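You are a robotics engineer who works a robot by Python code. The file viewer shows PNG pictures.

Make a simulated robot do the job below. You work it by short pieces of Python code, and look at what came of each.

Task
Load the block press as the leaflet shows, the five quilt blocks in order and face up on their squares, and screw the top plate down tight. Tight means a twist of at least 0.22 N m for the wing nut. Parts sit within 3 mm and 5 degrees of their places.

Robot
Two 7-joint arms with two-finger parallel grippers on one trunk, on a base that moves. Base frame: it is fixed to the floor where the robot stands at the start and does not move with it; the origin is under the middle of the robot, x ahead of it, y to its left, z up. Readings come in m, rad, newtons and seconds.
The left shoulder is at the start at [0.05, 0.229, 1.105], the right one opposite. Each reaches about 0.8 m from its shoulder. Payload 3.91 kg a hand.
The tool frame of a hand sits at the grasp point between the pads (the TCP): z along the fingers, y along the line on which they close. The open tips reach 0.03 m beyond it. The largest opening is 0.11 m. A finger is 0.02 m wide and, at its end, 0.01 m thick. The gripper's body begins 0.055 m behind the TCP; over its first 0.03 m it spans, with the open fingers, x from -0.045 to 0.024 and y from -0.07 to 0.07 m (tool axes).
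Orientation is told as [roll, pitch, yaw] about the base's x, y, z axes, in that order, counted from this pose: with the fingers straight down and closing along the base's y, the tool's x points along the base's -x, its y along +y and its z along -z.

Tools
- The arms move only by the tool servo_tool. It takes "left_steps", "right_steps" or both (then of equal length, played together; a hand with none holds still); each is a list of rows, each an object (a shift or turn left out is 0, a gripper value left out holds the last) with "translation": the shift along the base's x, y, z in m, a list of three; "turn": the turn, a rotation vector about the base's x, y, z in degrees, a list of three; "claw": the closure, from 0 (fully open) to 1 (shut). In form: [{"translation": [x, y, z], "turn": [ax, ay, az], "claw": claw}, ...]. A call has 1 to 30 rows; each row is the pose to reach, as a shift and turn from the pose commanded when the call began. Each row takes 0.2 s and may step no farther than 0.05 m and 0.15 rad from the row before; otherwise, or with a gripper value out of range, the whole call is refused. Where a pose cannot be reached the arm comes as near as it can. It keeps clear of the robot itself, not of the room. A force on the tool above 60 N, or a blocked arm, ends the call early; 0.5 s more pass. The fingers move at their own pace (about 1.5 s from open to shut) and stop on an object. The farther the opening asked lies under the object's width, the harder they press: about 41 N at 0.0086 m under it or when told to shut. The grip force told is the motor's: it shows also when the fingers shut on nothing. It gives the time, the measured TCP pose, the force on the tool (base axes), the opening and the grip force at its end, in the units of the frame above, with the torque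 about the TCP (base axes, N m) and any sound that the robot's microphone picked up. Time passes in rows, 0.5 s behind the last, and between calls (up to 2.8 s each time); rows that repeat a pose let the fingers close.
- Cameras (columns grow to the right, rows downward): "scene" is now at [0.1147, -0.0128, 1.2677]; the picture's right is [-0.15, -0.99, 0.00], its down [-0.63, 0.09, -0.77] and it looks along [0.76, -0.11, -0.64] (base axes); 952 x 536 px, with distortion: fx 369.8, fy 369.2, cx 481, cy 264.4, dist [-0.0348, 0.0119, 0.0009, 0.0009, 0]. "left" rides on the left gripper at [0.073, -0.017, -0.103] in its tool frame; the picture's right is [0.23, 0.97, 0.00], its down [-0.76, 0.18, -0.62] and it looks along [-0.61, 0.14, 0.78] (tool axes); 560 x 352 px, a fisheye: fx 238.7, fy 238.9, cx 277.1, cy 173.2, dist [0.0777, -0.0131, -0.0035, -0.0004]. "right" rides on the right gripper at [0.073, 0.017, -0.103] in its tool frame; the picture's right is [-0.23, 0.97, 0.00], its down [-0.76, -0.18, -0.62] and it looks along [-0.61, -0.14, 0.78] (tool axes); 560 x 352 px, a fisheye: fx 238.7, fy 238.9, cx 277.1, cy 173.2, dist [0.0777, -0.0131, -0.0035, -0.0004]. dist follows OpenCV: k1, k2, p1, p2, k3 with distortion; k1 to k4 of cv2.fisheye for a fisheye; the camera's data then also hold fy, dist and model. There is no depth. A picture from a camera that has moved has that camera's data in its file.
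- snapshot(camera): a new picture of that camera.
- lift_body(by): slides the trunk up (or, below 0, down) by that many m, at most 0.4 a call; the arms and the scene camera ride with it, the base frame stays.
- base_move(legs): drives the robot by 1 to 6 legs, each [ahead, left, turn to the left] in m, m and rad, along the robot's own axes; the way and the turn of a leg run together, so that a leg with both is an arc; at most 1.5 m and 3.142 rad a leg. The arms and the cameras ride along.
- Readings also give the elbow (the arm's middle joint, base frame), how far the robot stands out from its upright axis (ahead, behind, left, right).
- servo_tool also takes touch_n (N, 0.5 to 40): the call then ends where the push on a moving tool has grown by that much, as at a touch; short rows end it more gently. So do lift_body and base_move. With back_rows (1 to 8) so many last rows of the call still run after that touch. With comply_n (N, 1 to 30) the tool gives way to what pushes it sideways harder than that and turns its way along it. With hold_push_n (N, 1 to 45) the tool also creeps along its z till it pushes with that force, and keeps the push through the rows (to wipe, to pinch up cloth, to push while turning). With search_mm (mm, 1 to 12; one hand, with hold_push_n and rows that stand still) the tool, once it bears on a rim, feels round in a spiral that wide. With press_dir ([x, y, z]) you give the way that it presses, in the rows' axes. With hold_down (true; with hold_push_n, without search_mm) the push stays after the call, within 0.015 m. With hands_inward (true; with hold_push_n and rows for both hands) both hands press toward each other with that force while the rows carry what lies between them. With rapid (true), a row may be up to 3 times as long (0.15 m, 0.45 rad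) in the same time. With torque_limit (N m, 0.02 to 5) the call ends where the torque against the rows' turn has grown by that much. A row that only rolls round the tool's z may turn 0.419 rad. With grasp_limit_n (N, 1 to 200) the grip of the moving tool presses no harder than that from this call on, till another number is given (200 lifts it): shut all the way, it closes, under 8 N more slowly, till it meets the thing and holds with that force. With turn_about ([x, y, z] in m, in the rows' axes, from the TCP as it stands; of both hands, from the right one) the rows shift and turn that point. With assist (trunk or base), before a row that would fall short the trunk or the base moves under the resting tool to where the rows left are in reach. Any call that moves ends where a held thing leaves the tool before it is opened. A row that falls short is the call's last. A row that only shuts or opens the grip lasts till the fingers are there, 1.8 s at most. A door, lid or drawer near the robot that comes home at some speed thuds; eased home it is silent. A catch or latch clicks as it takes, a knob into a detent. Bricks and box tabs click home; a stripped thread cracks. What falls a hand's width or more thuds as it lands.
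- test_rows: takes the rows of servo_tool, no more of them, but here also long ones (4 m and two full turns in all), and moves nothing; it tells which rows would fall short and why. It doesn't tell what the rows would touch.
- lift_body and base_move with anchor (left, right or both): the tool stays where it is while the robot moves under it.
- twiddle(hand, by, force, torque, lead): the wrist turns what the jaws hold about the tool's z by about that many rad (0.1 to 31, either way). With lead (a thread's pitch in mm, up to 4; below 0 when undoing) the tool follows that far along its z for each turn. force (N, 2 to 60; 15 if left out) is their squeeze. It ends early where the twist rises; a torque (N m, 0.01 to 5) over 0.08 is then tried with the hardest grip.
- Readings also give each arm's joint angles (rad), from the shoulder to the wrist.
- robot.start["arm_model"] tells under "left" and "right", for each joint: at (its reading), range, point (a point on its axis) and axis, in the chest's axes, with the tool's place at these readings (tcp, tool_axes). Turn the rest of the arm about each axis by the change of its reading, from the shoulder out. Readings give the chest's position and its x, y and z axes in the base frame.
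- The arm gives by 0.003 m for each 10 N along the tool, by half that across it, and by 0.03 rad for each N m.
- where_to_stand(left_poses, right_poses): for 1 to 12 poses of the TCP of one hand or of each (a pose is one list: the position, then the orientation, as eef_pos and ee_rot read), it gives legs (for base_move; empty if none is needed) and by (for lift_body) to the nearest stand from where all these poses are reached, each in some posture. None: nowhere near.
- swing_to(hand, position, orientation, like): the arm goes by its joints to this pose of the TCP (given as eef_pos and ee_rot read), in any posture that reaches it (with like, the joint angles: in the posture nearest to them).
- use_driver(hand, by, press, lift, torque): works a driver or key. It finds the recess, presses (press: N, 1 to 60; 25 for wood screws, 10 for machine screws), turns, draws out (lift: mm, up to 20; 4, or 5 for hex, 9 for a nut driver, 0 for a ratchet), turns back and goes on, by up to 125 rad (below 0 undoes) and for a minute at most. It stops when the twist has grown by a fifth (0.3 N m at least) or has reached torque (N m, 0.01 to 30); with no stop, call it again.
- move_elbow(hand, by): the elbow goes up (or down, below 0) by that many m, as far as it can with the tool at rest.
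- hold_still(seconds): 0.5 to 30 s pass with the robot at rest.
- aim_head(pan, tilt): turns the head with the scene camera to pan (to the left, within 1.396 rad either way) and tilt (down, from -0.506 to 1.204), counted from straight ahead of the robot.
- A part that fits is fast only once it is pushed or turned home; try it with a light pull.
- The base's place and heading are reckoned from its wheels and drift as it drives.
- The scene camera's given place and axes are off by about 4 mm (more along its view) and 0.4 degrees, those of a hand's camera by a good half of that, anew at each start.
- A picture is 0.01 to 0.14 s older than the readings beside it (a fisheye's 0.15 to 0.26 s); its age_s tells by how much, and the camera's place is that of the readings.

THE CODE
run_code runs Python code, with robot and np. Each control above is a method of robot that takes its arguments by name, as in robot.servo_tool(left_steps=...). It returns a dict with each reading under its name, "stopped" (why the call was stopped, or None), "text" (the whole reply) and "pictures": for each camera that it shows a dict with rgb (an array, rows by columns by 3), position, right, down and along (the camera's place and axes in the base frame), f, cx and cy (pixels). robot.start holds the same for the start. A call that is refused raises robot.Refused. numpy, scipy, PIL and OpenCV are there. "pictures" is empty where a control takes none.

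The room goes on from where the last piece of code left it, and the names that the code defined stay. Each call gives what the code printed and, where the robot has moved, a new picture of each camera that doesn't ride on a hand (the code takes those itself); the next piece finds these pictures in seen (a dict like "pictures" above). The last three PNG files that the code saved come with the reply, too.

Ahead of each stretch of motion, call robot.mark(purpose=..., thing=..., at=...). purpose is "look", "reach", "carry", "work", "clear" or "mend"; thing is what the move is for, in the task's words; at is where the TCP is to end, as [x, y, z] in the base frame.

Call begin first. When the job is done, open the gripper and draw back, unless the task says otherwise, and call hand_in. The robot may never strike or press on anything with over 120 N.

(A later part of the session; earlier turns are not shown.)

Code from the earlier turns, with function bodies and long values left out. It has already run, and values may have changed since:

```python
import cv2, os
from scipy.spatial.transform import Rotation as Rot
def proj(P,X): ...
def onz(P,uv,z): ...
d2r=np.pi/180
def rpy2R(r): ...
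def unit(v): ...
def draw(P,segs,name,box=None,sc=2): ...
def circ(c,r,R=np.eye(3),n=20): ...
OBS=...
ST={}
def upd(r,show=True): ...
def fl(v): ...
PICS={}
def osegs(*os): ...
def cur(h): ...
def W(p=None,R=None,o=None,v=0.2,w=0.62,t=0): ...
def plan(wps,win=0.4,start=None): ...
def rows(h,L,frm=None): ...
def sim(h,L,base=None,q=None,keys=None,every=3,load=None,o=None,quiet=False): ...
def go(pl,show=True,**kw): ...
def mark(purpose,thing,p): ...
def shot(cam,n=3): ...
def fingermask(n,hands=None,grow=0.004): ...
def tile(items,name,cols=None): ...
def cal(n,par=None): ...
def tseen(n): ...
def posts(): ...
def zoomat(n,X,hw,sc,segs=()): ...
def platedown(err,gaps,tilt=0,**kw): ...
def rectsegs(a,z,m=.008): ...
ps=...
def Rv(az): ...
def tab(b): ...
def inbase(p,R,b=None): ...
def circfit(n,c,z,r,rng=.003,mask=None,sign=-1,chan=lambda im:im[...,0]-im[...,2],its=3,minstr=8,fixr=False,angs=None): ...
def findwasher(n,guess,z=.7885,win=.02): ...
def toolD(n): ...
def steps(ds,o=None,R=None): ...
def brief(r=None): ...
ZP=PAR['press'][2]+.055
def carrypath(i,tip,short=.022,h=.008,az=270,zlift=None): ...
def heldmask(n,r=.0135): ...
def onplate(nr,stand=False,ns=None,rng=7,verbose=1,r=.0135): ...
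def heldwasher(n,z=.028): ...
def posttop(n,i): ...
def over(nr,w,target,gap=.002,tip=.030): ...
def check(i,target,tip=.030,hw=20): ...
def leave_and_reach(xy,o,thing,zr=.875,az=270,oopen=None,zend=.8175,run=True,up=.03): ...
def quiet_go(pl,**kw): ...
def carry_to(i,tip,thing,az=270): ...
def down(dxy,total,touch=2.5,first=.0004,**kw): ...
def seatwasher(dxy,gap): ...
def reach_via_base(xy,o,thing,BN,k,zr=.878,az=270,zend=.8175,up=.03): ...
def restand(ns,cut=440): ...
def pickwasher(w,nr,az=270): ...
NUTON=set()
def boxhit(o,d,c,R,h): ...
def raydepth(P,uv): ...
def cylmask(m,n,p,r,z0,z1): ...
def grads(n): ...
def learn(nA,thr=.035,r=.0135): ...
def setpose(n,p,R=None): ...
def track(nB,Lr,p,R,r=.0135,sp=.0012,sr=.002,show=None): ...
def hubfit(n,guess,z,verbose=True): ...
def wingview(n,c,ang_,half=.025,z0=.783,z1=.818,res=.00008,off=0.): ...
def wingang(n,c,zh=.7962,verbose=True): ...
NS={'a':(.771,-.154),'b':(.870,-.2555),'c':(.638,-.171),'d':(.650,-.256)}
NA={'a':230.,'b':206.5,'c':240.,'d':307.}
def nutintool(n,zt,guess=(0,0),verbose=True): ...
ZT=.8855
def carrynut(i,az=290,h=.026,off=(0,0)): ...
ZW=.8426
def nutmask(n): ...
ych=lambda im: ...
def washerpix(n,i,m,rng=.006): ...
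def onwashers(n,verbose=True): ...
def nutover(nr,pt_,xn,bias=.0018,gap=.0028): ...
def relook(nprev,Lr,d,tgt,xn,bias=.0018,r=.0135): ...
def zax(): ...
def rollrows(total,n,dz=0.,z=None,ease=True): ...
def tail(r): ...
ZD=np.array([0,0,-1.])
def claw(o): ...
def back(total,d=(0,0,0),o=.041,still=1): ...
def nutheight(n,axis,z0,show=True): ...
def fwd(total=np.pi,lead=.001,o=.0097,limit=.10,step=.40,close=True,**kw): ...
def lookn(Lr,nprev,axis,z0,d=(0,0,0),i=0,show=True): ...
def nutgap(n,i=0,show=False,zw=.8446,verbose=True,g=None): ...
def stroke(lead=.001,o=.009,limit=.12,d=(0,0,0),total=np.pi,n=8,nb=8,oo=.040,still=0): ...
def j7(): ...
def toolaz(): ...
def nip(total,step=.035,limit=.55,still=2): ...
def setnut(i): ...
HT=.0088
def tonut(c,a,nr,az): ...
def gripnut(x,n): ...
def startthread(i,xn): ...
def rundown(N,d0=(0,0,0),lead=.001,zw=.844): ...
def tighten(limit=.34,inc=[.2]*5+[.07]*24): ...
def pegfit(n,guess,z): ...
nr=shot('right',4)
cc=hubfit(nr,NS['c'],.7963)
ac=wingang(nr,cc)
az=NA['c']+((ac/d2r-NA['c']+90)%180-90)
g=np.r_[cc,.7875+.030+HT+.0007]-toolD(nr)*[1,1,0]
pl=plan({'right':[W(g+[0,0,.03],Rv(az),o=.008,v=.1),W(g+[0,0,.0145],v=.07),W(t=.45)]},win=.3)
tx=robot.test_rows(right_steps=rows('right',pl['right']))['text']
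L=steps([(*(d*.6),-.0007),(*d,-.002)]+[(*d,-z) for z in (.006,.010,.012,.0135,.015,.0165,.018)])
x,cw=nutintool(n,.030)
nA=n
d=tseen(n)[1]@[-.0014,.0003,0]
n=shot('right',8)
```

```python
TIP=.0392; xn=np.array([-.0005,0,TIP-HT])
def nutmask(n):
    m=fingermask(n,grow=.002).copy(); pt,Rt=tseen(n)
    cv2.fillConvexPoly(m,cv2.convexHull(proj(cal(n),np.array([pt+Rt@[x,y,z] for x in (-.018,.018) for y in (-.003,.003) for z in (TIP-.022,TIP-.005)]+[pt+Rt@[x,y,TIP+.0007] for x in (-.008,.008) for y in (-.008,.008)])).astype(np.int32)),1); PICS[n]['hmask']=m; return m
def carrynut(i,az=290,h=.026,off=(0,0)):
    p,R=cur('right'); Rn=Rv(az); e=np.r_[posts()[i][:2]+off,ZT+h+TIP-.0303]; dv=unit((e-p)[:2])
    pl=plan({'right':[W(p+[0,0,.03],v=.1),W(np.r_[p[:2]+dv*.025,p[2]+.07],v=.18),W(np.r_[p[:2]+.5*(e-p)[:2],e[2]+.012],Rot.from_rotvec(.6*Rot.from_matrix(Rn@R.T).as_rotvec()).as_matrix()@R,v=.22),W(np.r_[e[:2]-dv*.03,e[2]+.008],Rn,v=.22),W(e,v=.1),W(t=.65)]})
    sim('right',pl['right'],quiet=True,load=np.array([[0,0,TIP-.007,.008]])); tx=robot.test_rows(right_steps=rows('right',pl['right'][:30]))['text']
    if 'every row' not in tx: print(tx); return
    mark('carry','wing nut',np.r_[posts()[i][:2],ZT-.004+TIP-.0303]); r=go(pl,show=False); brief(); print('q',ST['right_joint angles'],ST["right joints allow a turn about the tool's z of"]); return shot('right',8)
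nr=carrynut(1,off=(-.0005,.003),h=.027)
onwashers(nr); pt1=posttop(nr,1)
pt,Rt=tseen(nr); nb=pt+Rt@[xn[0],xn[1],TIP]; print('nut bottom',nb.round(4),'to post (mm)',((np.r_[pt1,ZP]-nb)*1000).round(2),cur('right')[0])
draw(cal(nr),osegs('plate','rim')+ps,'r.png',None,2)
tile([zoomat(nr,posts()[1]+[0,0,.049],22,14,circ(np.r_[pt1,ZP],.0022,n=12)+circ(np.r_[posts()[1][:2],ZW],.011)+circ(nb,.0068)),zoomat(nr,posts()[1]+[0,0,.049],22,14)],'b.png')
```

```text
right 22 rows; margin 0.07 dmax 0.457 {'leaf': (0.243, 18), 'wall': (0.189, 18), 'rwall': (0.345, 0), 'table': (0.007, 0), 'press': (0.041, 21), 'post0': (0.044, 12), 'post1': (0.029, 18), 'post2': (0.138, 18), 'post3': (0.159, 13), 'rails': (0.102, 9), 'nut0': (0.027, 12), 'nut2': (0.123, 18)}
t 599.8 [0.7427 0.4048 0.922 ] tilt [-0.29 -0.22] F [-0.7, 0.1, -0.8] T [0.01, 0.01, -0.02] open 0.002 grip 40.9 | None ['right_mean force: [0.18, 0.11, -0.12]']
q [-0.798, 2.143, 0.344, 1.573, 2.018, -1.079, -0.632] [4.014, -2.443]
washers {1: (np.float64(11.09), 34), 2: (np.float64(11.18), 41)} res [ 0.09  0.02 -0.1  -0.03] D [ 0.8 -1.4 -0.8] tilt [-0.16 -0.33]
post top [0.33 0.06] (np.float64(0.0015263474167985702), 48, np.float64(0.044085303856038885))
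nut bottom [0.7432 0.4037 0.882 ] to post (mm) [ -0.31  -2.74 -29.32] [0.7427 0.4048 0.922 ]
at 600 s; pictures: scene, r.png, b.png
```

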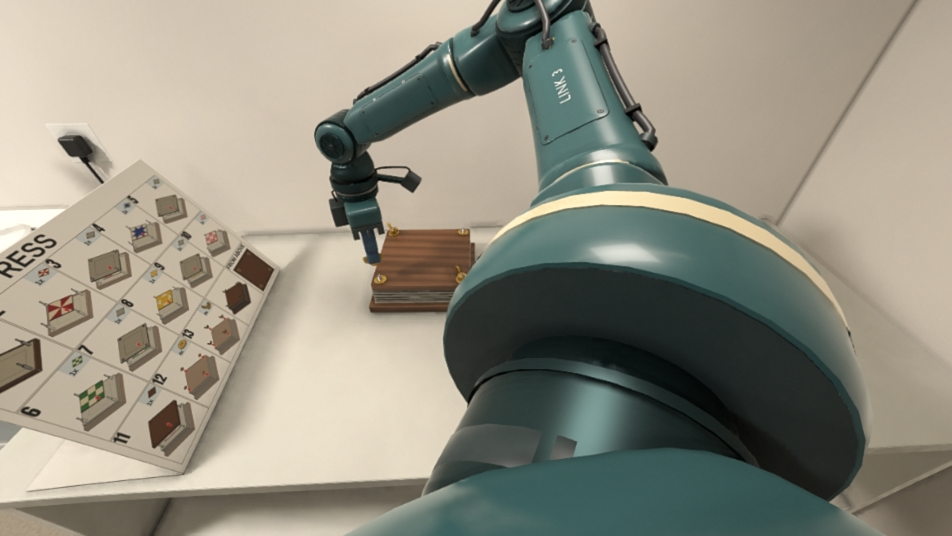

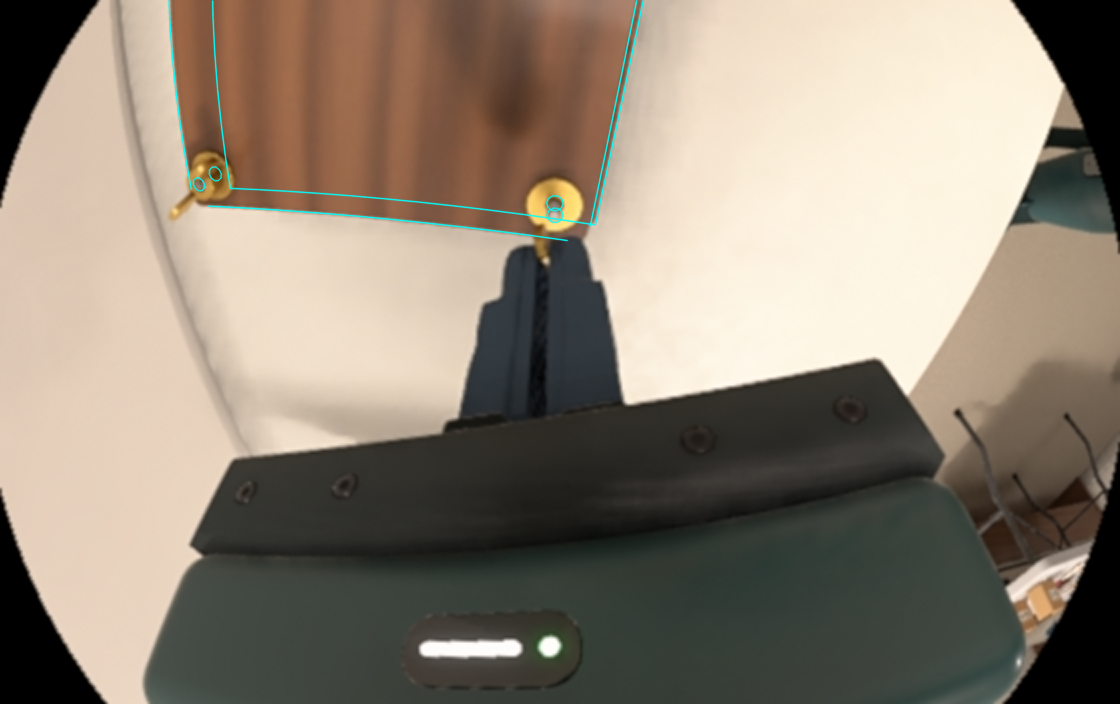

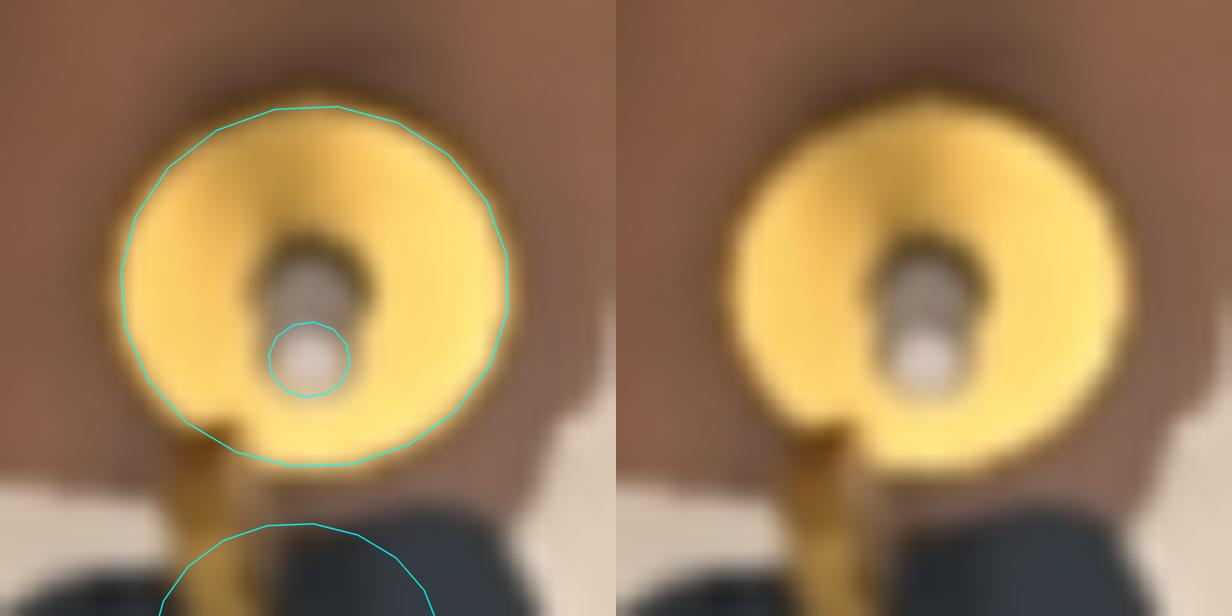

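```python
def nutover(nr,pt_,xn,bias=.0015,gap=.0028,aim=-.0006):
    pt,Rt=tseen(nr); P=cal(nr); uv=proj(P,np.r_[pt_,ZP]); tgt=onz(P,uv,ZP+bias)[0]+Rt[:,0]*aim; nb=pt+Rt@[xn[0],xn[1],TIP]; d=tgt+[0,0,gap]-nb
    Lr=learn(nr); p,R=cur('right')
    pl=plan({'right':[W(p+d*[1,1,.5],v=.06),W(p+d,v=.04),W(t=.45)]},win=.3); r=quiet_go(pl); print('asked',(d*1000).round(2)); brief()
    n=shot('right',8); nutmask(n); track(n,Lr,pt+d,Rt,show='r.png'); pt2,Rt2=tseen(n); nb=pt2+Rt2@[xn[0],xn[1],TIP]; print('nut - post (mm)',((nb-tgt)*1000).round(2))
    tile([zoomat(n,tgt,26,11,circ(tgt,.0022,n=12)+circ(np.r_[tgt[:2],ZW+bias],.011)+circ(nb,.0068)),zoomat(n,tgt,26,11)],'b.png'); return n,nb-tgt,tgt,Lr
def relook(nprev,Lr,d,tgt,xn,bias=.0015):
    pt,Rt=tseen(nprev); n=shot('right',8); nutmask(n); track(n,Lr,pt+d,Rt); pt2,Rt2=tseen(n); nb=pt2+Rt2@[xn[0],xn[1],TIP]; print('nut - post (mm)',((nb-tgt)*1000).round(2))
    tile([zoomat(n,tgt,26,11,circ(tgt,.0022,n=12)+circ(np.r_[tgt[:2],ZW+bias],.011)+circ(nb,.0068)),zoomat(n,tgt,26,11)],'b.png'); return n,nb-tgt
n,e,tgt1,Lr=nutover(nr,pt1,xn)
```

```text
asked [ -0.44  -2.79 -25.02]
t 601.3 [0.7418 0.4005 0.8964] tilt [-0.29 -0.22] F [0.8, -0.8, -0.2] T [0.02, 0.0, 0.0] open 0.002 grip 40.9 | None ['right_mean force: [-0.03, 0.45, -0.62]']
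 track 350 of 451 med 0.09 vs commanded (mm) [-0.64 -0.05  0.51] rot [ 0.2 -0.5  0.2]
nut - post (mm) [-0.62 -0.05  3.31]
at 601 s; pictures: scene, r.png, b.png
```

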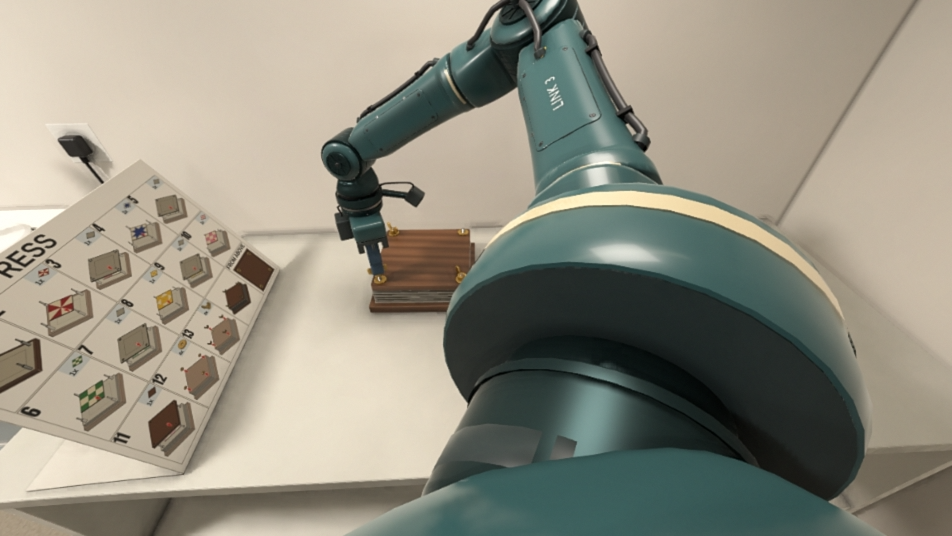

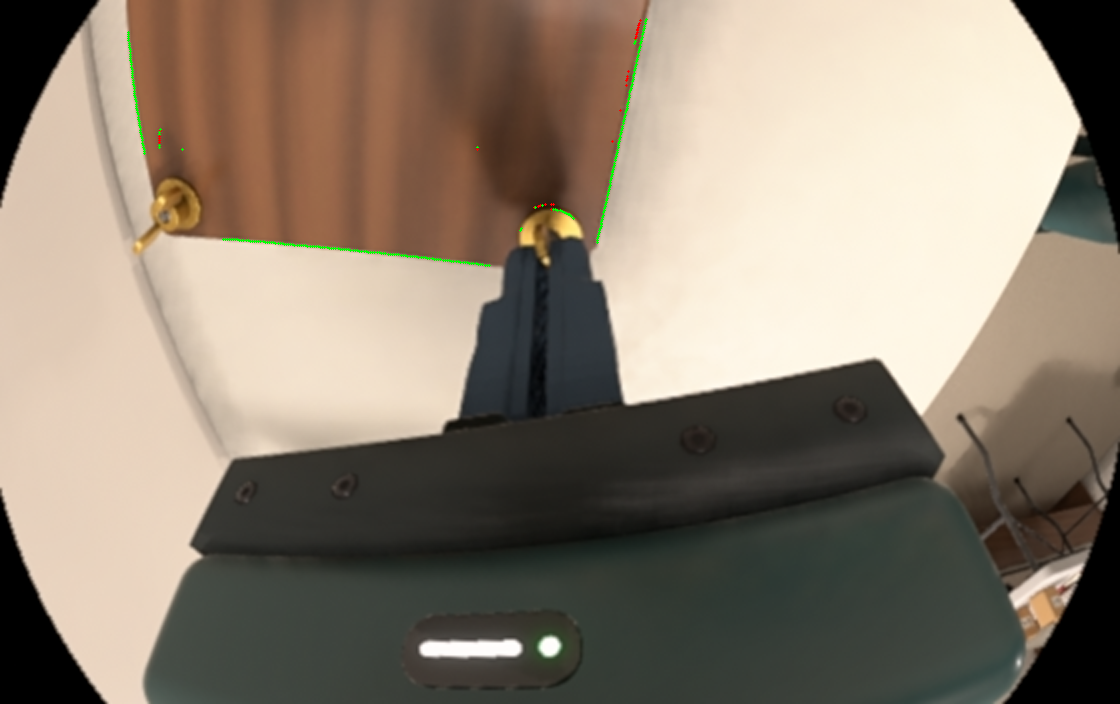

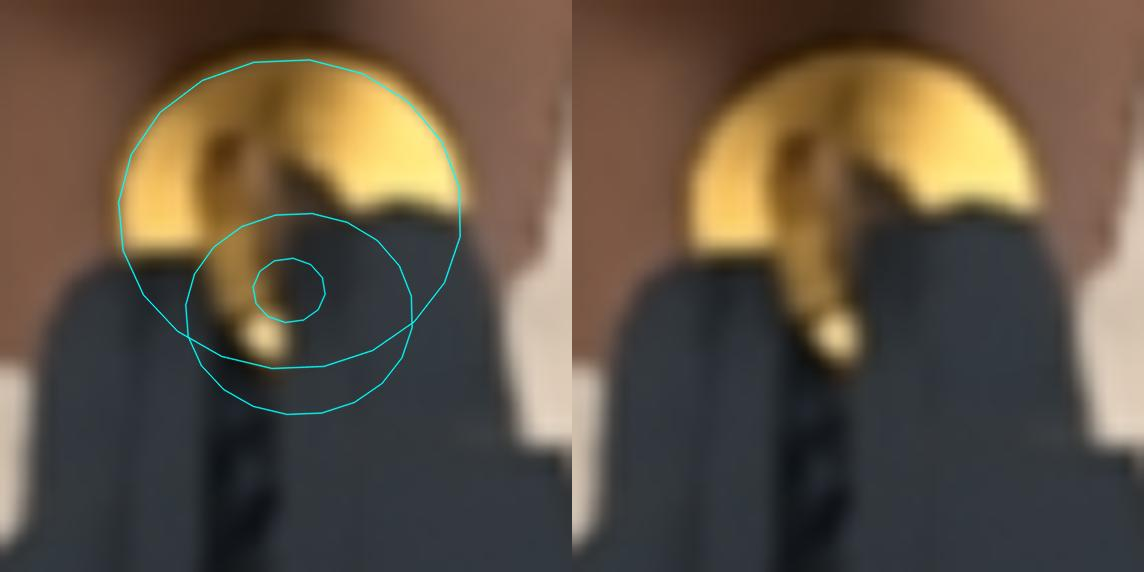

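```python
def seatnut(n,e,tgt,Lr,k=.6):
    dxy=-e[:2]*k; dz=down(dxy,e[2]+.0075,touch=5); n2,e2=relook(n,Lr,np.r_[dxy,-dz],tgt,xn)
    if e2[2]>-.0028:
        p=cur('right')[0]; r=upd(robot.servo_tool(right_steps=[{'translation':[0,0,0]}]*2,hold_push_n=6,search_mm=2.5),False); d=cur('right')[0]-p; print('search went',(d*1000).round(1)); brief()
        n2,e2=relook(n2,Lr,d,tgt,xn)
    return n2,e2
n4,e4=seatnut(n,e,tgt1,Lr)
```

```text
went [-0.6 -0.2 -6.8]
t 603.4 [0.7412 0.4004 0.8896] tilt [-0.18 -0.18] F [0.2, -1.6, 0.3] T [0.05, 0.0, 0.01] open 0.002 grip 41.4 | stopped in row 8 (right hand): the force on the tool changed by as much as was asked; the commanded pose now lies on the row's line, as far along as the tool got []
 track 314 of 451 med 0.08 vs commanded (mm) [ 0.13 -0.53 -0.21] rot [-0.3 -0.3 -0.7]
nut - post (mm) [-0.11 -0.56 -3.7 ]
at 603 s; pictures: scene, b.png
```

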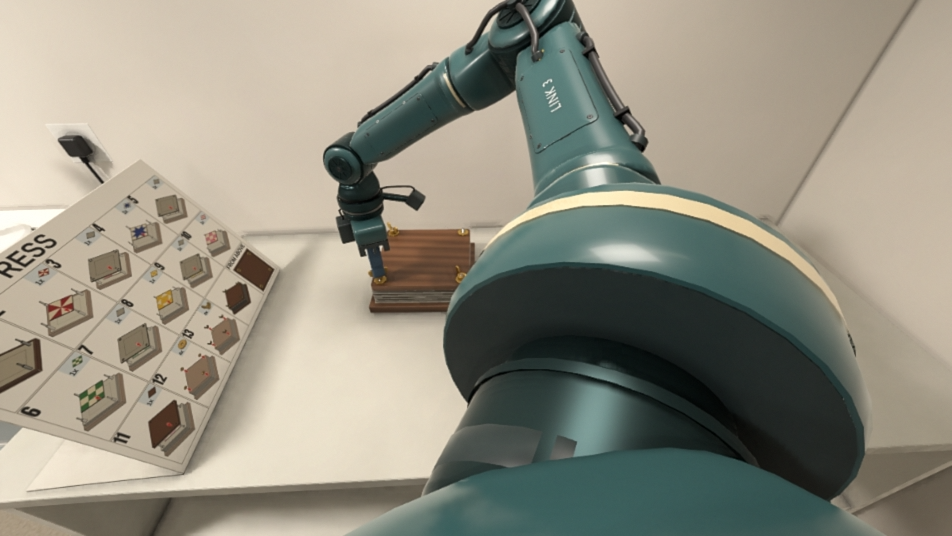

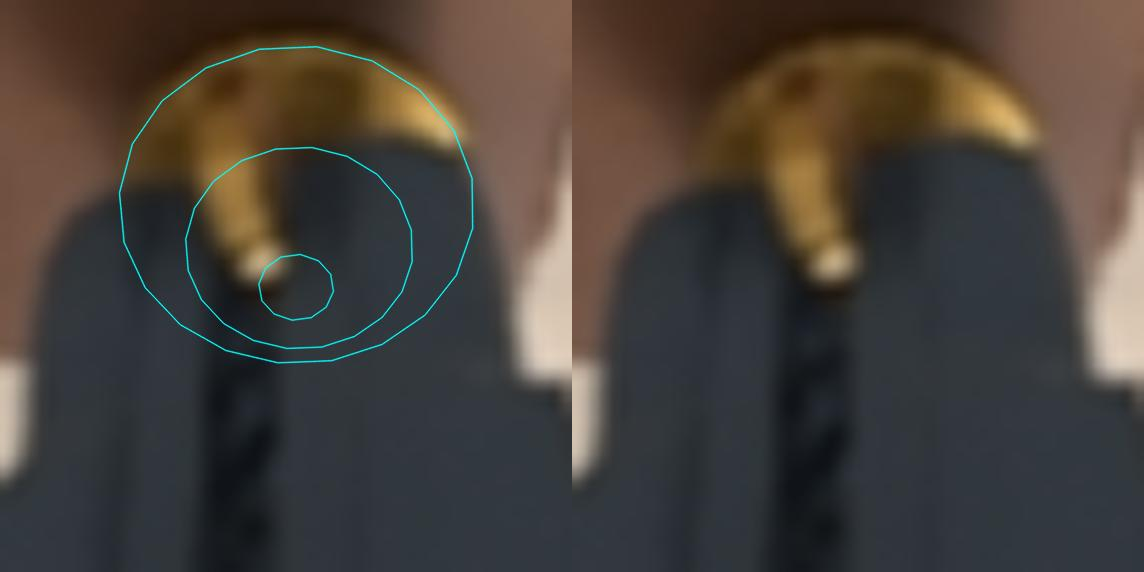

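```python
print(ZD,HT,TIP,xn,ZW,ZP,NUTON)
brief()
n=shot('right',6); draw(cal(n),[],'r.png',(200,70,360,220),5)
```

```text
[ 0.  0. -1.] 0.0088 0.0392 [-0.0005  0.      0.0304] 0.8426 0.8527096586955859 {0, 2}
t 603.4 [0.7412 0.4004 0.8896] tilt [-0.18 -0.18] F [0.2, -1.6, 0.3] T [0.05, 0.0, 0.01] open 0.002 grip 41.4 | stopped in row 8 (right hand): the force on the tool changed by as much as was asked; the commanded pose now lies on the row's line, as far along as the tool got []
at 603 s; pictures: r.png
```

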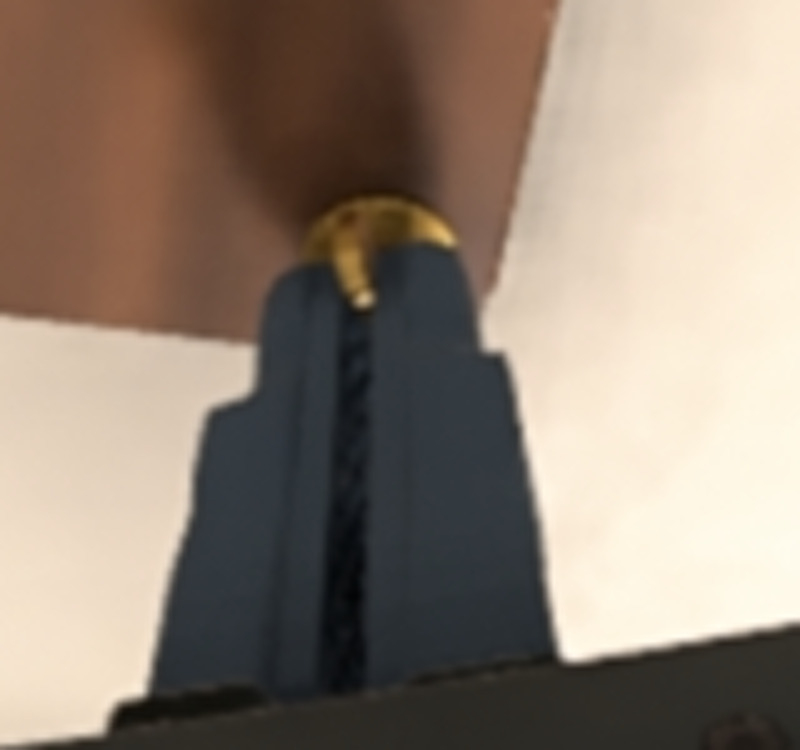

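```python
def startthread(i,xn,dz=.002):
    Ro=rpy2R(ST['right_ee_rot']); ta=fl(Ro@[xn[0],0,0]); rws=rollrows(np.pi,10,z=ZD)
    tx=robot.test_rows(right_steps=rws)['text']
    if 'every row' not in tx: print(tx); return None
    mark('work','wing nut',np.r_[posts()[i][:2],.879]); r=upd(robot.servo_tool(right_steps=rws,turn_about=ta,hold_push_n=4,torque_limit=.2),False); brief(); print(ST['right_joint angles'])
    if r['stopped']: return None
    F=np.array(ST['right_wrist_force']); Ro=rpy2R(ST['right_ee_rot']); d=Ro@[xn[0],0,0]+np.r_[F[:2]/3500,0]; up=np.clip(F[2]/1500,.001,.0035); n=8
    rws=[{'translation':[0,0,float(up)]},{'translation':[0,0,float(up)],'claw':claw(.041)}]+[{'translation':fl(np.array([0,0,up])+(d*[1,1,0]+[0,0,dz])*min(1,(2 if dz>0 else 1.2)*k/n)),'turn':fl(-ZD*180*k/n)} for k in range(1,n+1)]; rws+=[rws[-1]]*2
    r=upd(robot.servo_tool(right_steps=rws),False); brief(); return r
r=startthread(1,xn,dz=-.0066)
if r is not None and not r['stopped']:
    n=shot('right',8); g=nutgap(n,show=True,zw=.844)
```

```text
t 605.9 [0.7429 0.4025 0.8904] tilt [-0.05 -0.02] F [-0.5, -2.9, 2.6] T [0.01, -0.03, 0.06] open 0.002 grip 40.7 | None []
[-0.81, 2.466, -0.047, 1.571, 2.51, -0.735, 2.244]
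t 608.7 [0.7421 0.4007 0.8829] tilt [-0.18 -0.  ] F [0.0, 0.0, 0.5] T [-0.01, -0.01, -0.01] open 0.0413 grip 0.0 | None ['right_mean force: [-0.09, 0.14, 0.38]']
hub top over washer 14.38 mm (washer pts 60 rms 0.05, side -0.07); nut in tool [-0.48 -0.66 24.84] wing vs tool -0.1
at 609 s; pictures: scene, b.png
```

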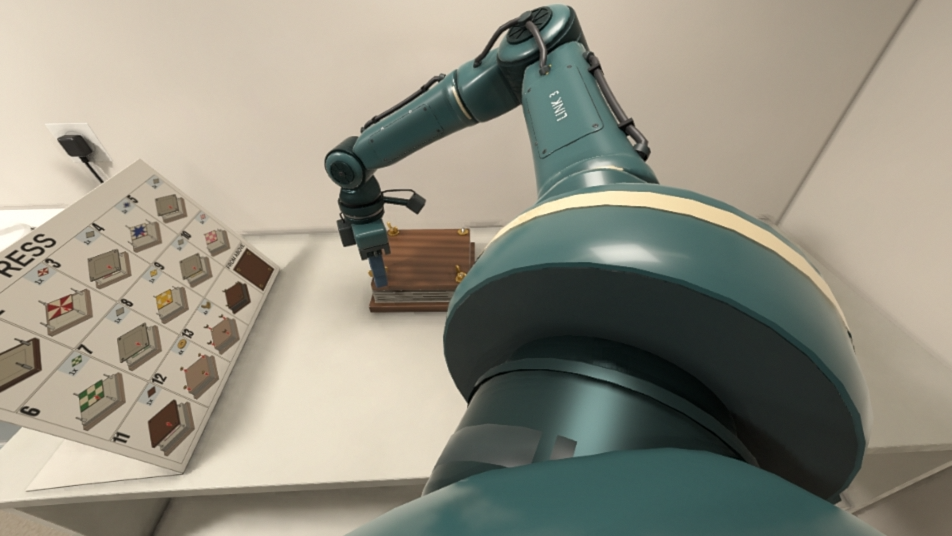

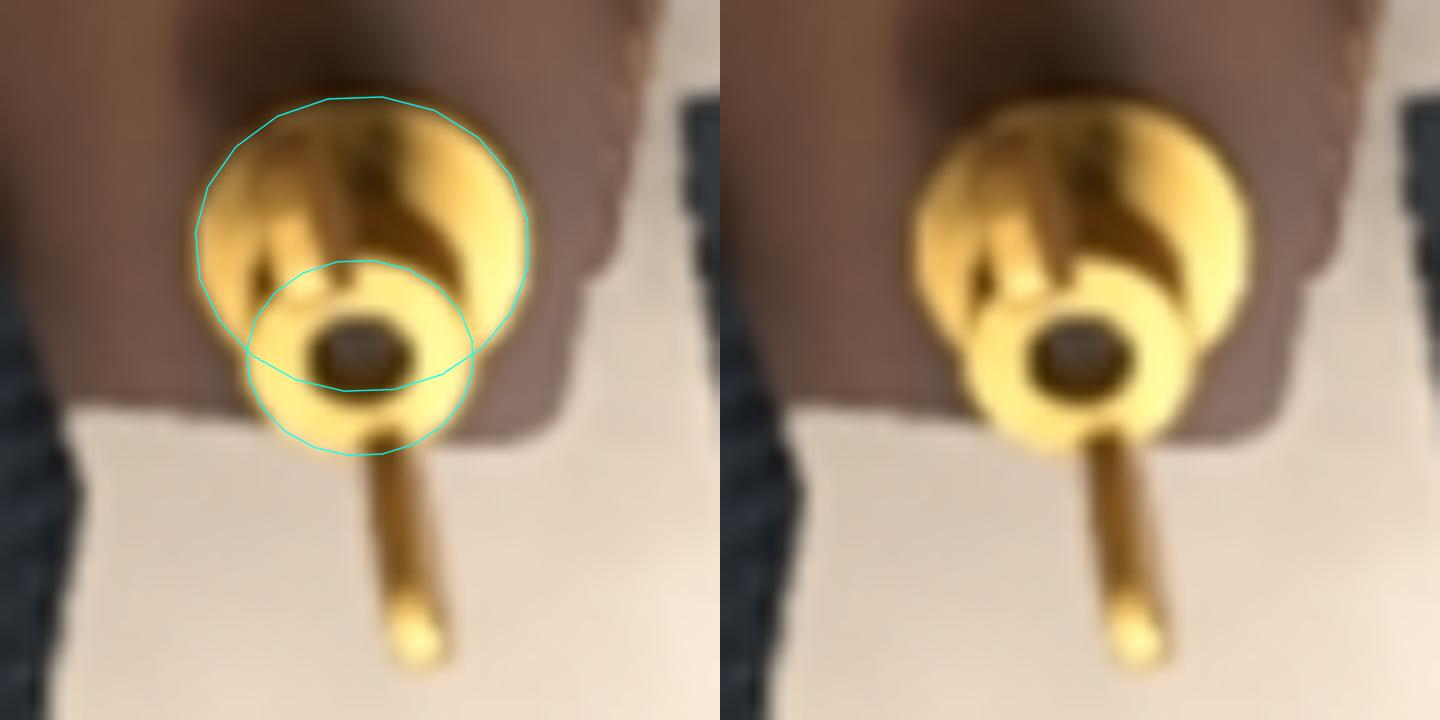

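```python
Rt=tseen(n)[1]; d0=Rt@[g[1][0],g[1][1],0]; d0[2]=-.0010
mark('work','wing nut',np.r_[posts()[1][:2],.879])
g=rundown(4,d0)
```

```text
t 631.1 [0.7424 0.4014 0.8806] tilt [-0.25  0.03] F [0.0, 0.0, 0.4] T [-0.05, -0.01, -0.02] open 0.0405 grip 0.1 | None ['right_mean force: [0.02, 0.1, 0.33]']
hub top over washer 11.74 mm (washer pts 43 rms 0.02, side -0.09); nut in tool [ 1.01  0.57 23.41] wing vs tool 23.3
at 631 s; pictures: scene, b.png
```

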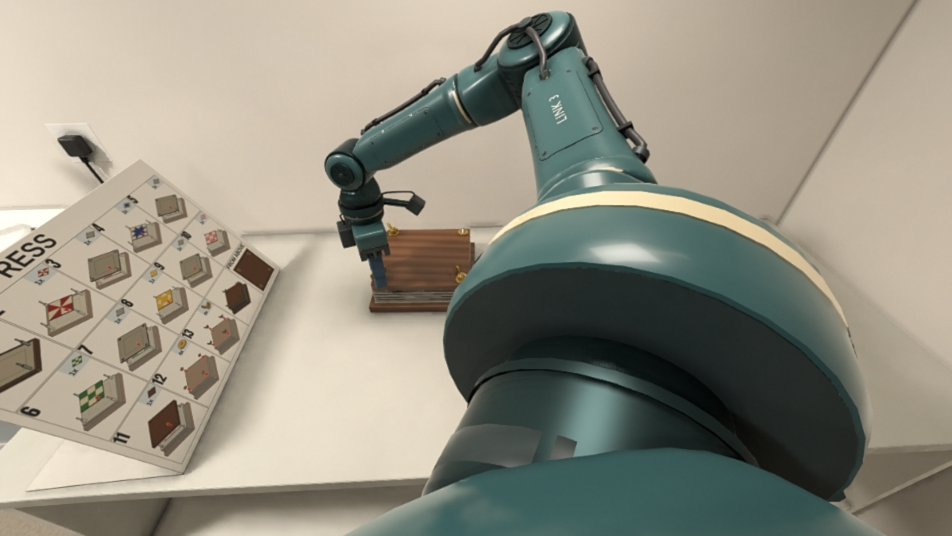

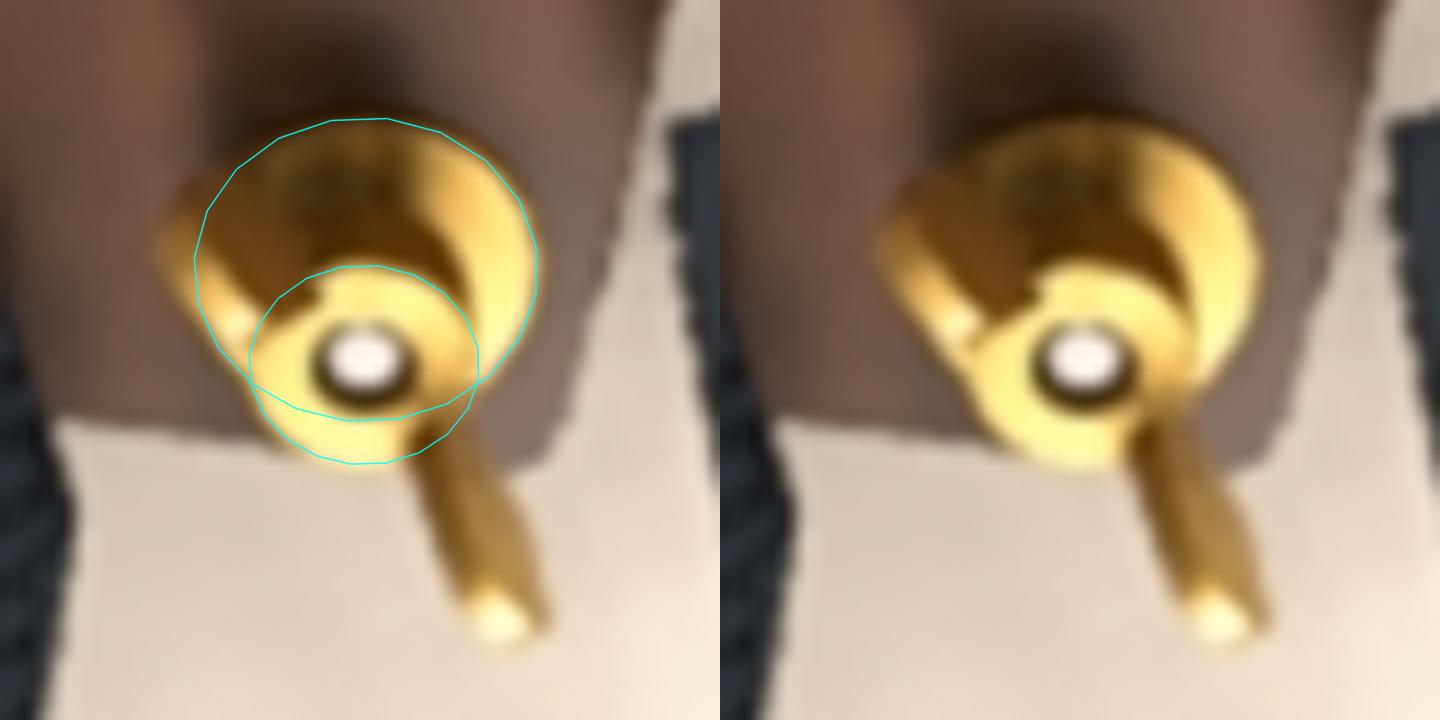

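```python
n=PICS[-1] if False else shot('right',4)
Rt=tseen(n)[1]; d1=Rt@[g[1][0]*.6,g[1][1]*.6,0]; d1[2]=0
g=rundown(4,d1,lead=.0007)
```

```text
t 653.3 [0.7419 0.4006 0.8781] tilt [-0.2  -0.13] F [-0.1, -0.1, -0.1] T [0.01, 0.01, -0.01] open 0.0404 grip 0.1 | None ['right_mean force: [0.32, -0.34, 0.02]']
hub top over washer 10.00 mm (washer pts 43 rms 0.06, side -0.08); nut in tool [ 0.68  0.   23.31] wing vs tool 24.2
at 653 s; pictures: scene, b.png
```

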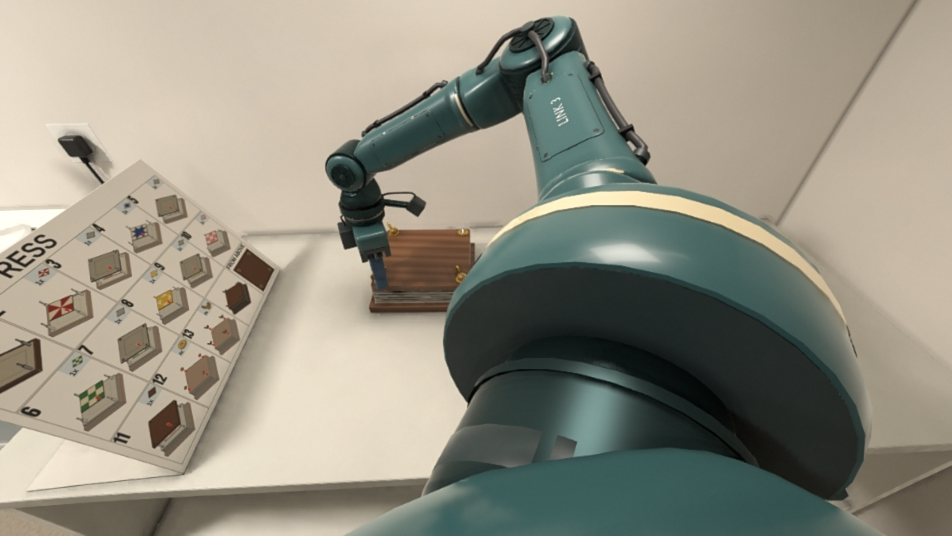

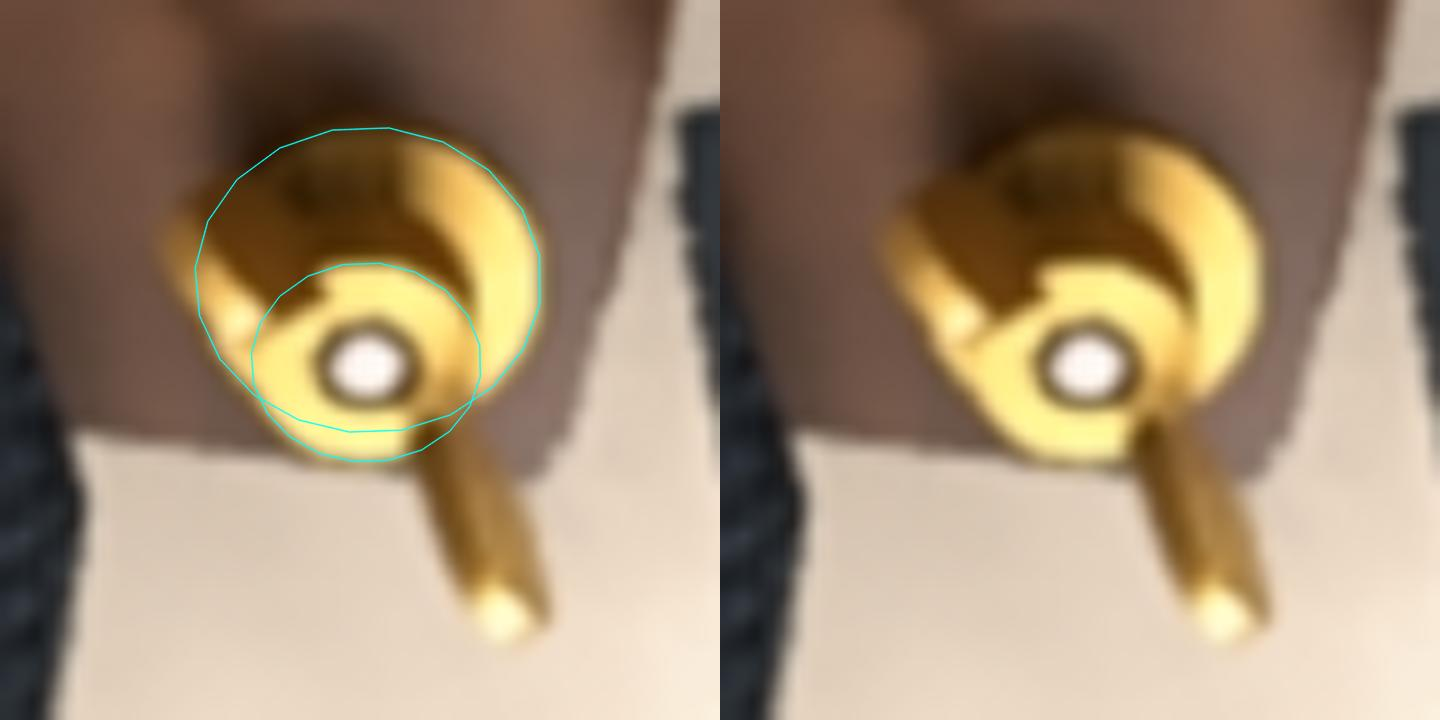

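```python
r=tighten(inc=[.2]*5+[(np.pi-1)/24]*24)
```

```text
t 660.3 [0.7416 0.4011 0.8776] tilt [0.05 0.2 ] F [-3.4, 0.5, -0.6] T [0.03, -0.03, 0.1] open 0.0118 grip 41.2 | None []
turned 179.9 az 110
at 660 s; pictures: scene, r.png, a.png
```

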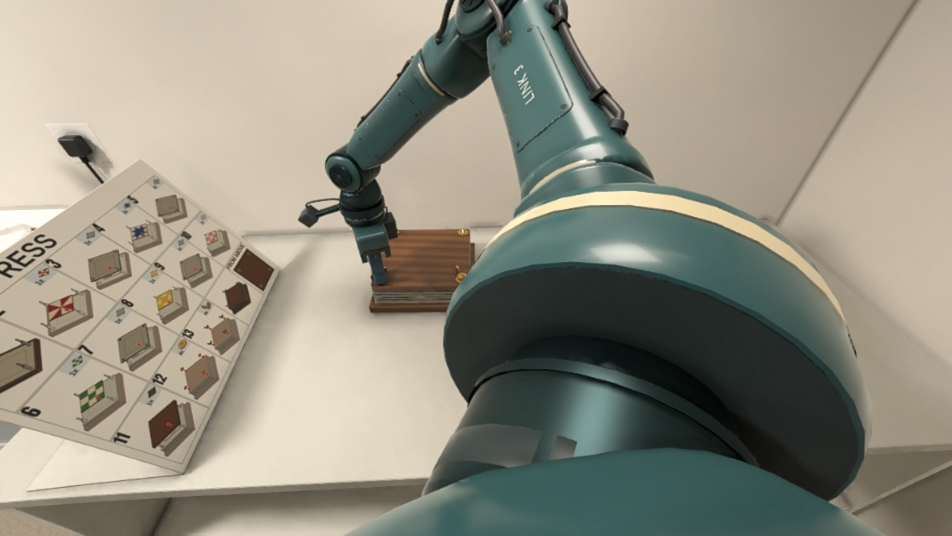

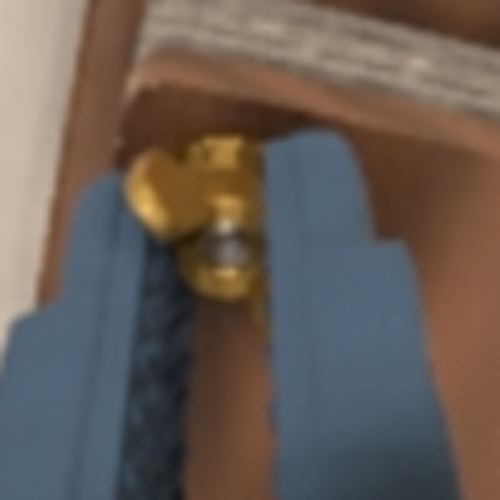

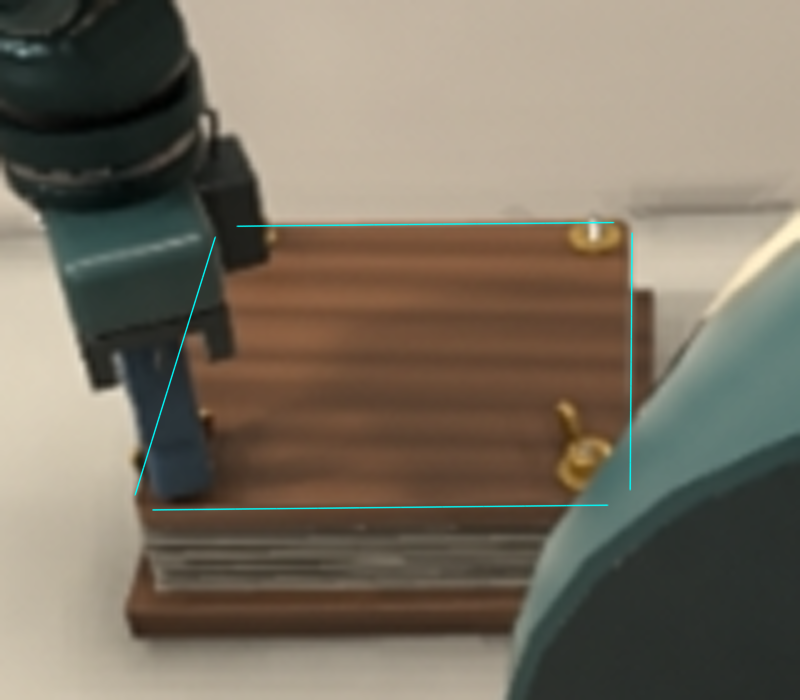

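```python
r=back(np.pi,still=0); brief()
if not r['stopped']: r=tighten(inc=[.15]*3+[.07]*26)
```

```text
t 662.9 [0.743  0.4023 0.8793] tilt [-0.18 -0.19] F [-0.3, 0.0, 0.3] T [0.0, 0.01, -0.02] open 0.041 grip 0.1 | None []
t 669.6 [0.7425 0.4017 0.8791] tilt [-0.2   0.14] F [-0.3, 0.3, -0.2] T [0.0, 0.04, -0.12] open 0.012 grip 40.8 | stopped in row 24 (right hand): the torque grew by the amount asked; the commanded pose is now the measured one []
turned 99.5 az 190
at 670 s; pictures: scene, r.png, a.png
```

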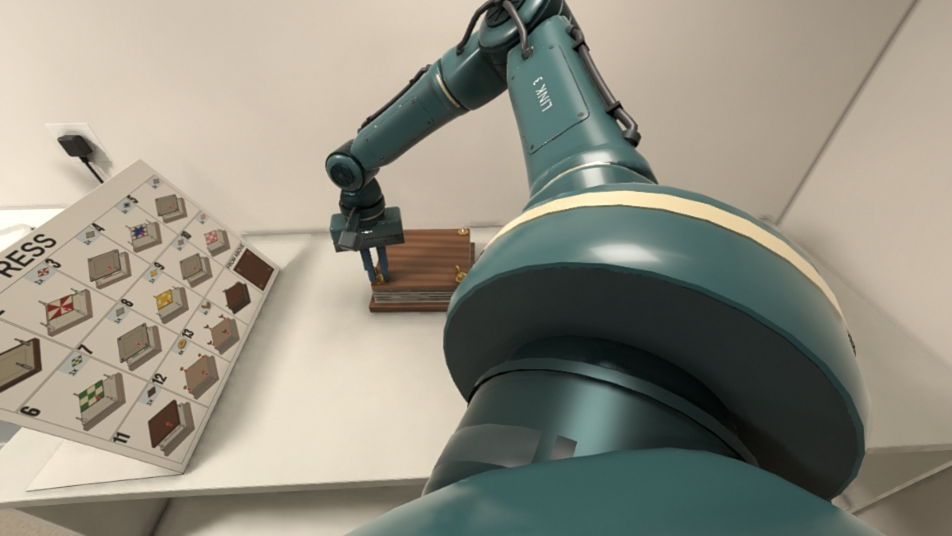

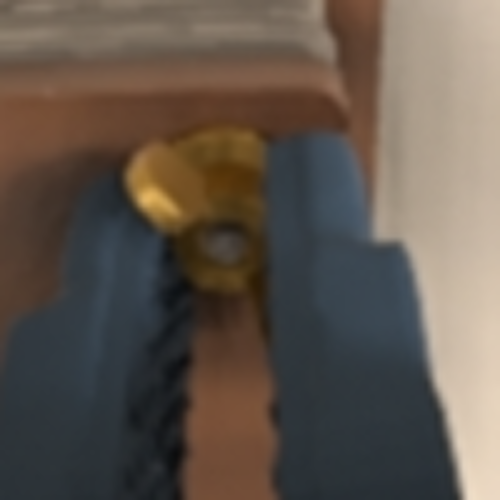

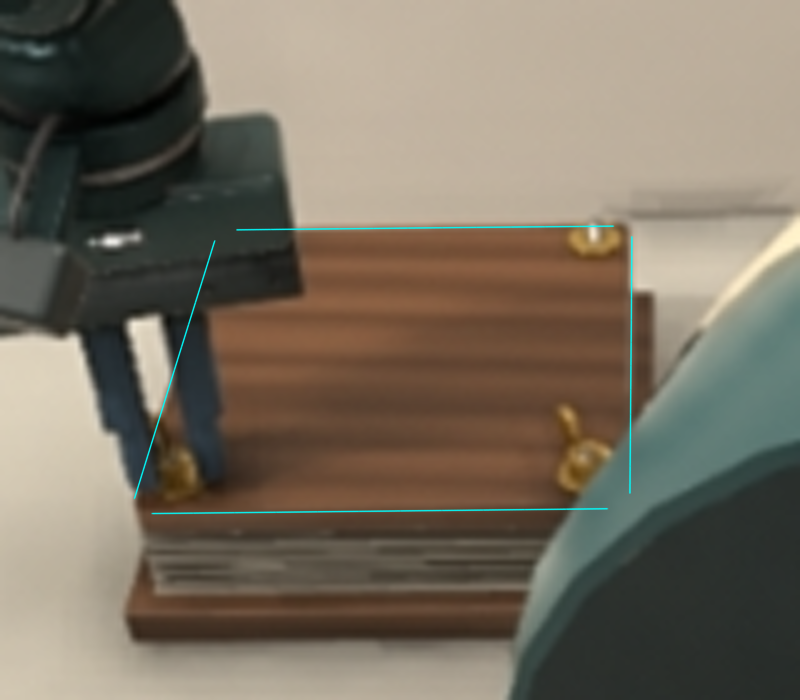

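```python
print(NS); print(list(OBS) if isinstance(OBS,dict) else len(OBS))
print(ST['right_joint angles'],ST["right joints allow a turn about the tool's z of"])
NUTON.add(1); setnut(1); TIP=.0303
kd=[k for k in (NS if isinstance(NS,dict) else range(len(NS))) if abs(NS[k][1]+.256)<.01][0]; print(kd,NS[kd])
leave_and_reach(NS[kd],.028,('wing nut','wing nut'),az=297,oopen=.028,up=.034,run=False)
```

```text
{'a': (0.771, -0.154), 'b': (0.87, -0.2555), 'c': (0.638, -0.171), 'd': (0.65, -0.256)}
['leaf', 'wall', 'rwall', 'table', 'press', 'post0', 'post1', 'post2', 'post3', 'rails', 'nut0', 'nut2']
[-0.885, 2.182, 0.288, 1.567, 2.046, -0.934, 1.086] [2.269, -4.189]
b (0.87, -0.2555)
   row 19 OUT OF REACH
   row 20 OUT OF REACH
   row 21 OUT OF REACH
   row 22 OUT OF REACH
   row 23 OUT OF REACH
right 24 rows; margin 0.29 dmax 0.593 {'leaf': (0.22, 0), 'wall': (0.078, 18), 'rwall': (0.32, 18), 'table': (0.069, 0), 'press': (0.014, 0), 'post0': (0.038, 6), 'post1': (0.008, 0), 'post2': (0.13, 0), 'post3': (0.096, 6), 'rails': (0.062, 14), 'nut0': (0.022, 6), 'nut2': (0.117, 2), 'nut1': (-0.007, 0)}
right hand would fall short: row 20, 21, 22, 23, 24 (row 20: the arm is stretched; short by 0.005 m and 0.017 rad; no clear posture reaches the last pose from here; it does with the base 0.0 m ahead and -0.1 to the left; with assist the robot looks for a place from which the rows are in reach)
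at 670 s; pictures: scene
```

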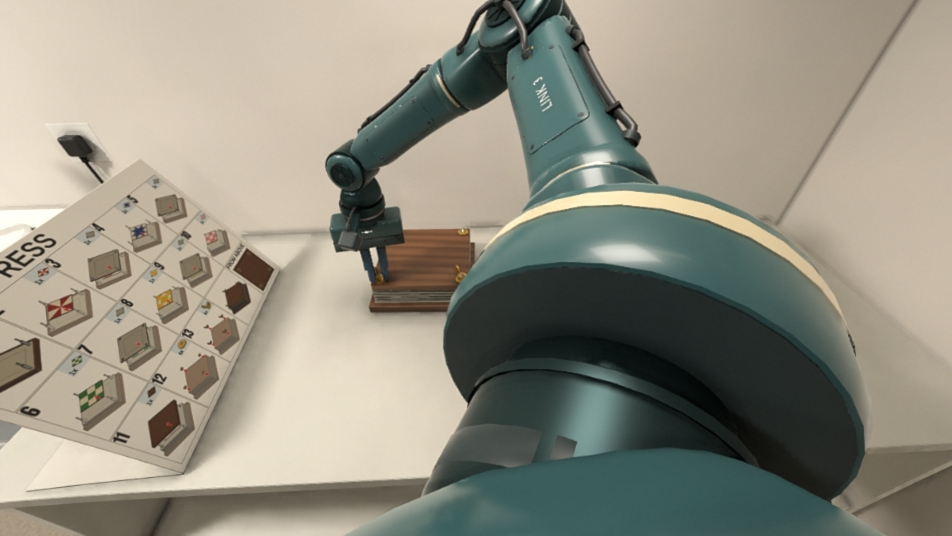

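```python
leave_and_reach(NS['d'],.028,('wing nut','wing nut'),az=297,oopen=.028,up=.034,run=False)
p,R=cur('right')
e=np.r_[NS['d'],.875]; dirv=unit((e-p)[:2])
pl=plan({'right':[W(p+[0,0,.034],v=.12),W(np.r_[p[:2]+dirv*.05,.921],o=.028,v=.2),W(np.r_[e[:2]-dirv*.07,.905],Rv(297),v=.22),W(e,v=.16),W(np.r_[NS['d'],.8175],v=.1)]})
sim('right',pl['right'],o=.028); print(len(pl['right'])); print(robot.test_rows(right_steps=rows('right',pl['right'][:30]))['text'])
```

```text
right 24 rows; margin 0.06 dmax 0.509 {'leaf': (0.22, 0), 'wall': (0.197, 0), 'rwall': (0.235, 22), 'table': (0.058, 22), 'press': (0.014, 0), 'post0': (0.036, 5), 'post1': (0.008, 0), 'post2': (0.13, 0), 'post3': (0.144, 5), 'rails': (0.077, 10), 'nut0': (0.022, 6), 'nut2': (0.118, 0), 'nut1': (-0.007, 0)}
every row is in reach
   0 [0.743 0.402 0.885] [-0.86  2.19  0.28  1.57  2.06 -0.94  1.08] psi 47 d 0.460 dq 0.02
   3 [0.735 0.347 0.92 ] [-0.51  2.06  0.04  1.75  1.97 -1.03  1.05] psi 53 d 0.422 dq 0.19
   6 [0.72  0.243 0.918] [ 0.04  2.11 -0.62  1.96  1.97 -0.9   0.58] psi 47 d 0.373 dq 0.21
   9 [0.706 0.14  0.915] [ 0.31  2.27 -1.1   2.06  2.04 -0.75 -0.07] psi 38 d 0.348 dq 0.24
   12 [0.691 0.036 0.912] [ 0.6   2.39 -1.49  2.04  2.04 -0.75 -0.73] psi 38 d 0.354 dq 0.24
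   15 [ 0.677 -0.064  0.909] [ 0.77  2.49 -1.75  1.9   2.11 -0.78 -1.43] psi 38 d 0.387 dq 0.23
   18 [ 0.663 -0.167  0.905] [ 0.78  2.49 -1.98  1.65  2.39 -0.77 -2.25] psi 29 d 0.444 dq 0.25
   21 [ 0.651 -0.248  0.874] [ 0.99  2.43 -2.19  1.34  2.46 -0.85 -2.57] psi 29 d 0.503 dq 0.09
   24 [ 0.65  -0.256  0.823] [ 1.15  2.36 -2.33  1.25  2.44 -0.79 -2.59] psi 29 d 0.519 dq 0.04
   25 [ 0.65  -0.256  0.818] [ 1.17  2.36 -2.35  1.24  2.43 -0.79 -2.59] psi 29 d 0.520 dq 0.02
right 26 rows; margin 0.06 dmax 0.520 {'leaf': (0.22, 0), 'wall': (0.197, 0), 'rwall': (0.235, 22), 'table': (0.001, 25), 'press': (0.014, 0), 'post0': (0.036, 5), 'post1': (0.008, 0), 'post2': (0.13, 0), 'post3': (0.144, 5), 'rails': (0.077, 10), 'nut0': (0.022, 6), 'nut2': (0.118, 0), 'nut1': (-0.007, 0)}
26
every row is in reach
at 670 s; pictures: scene
```

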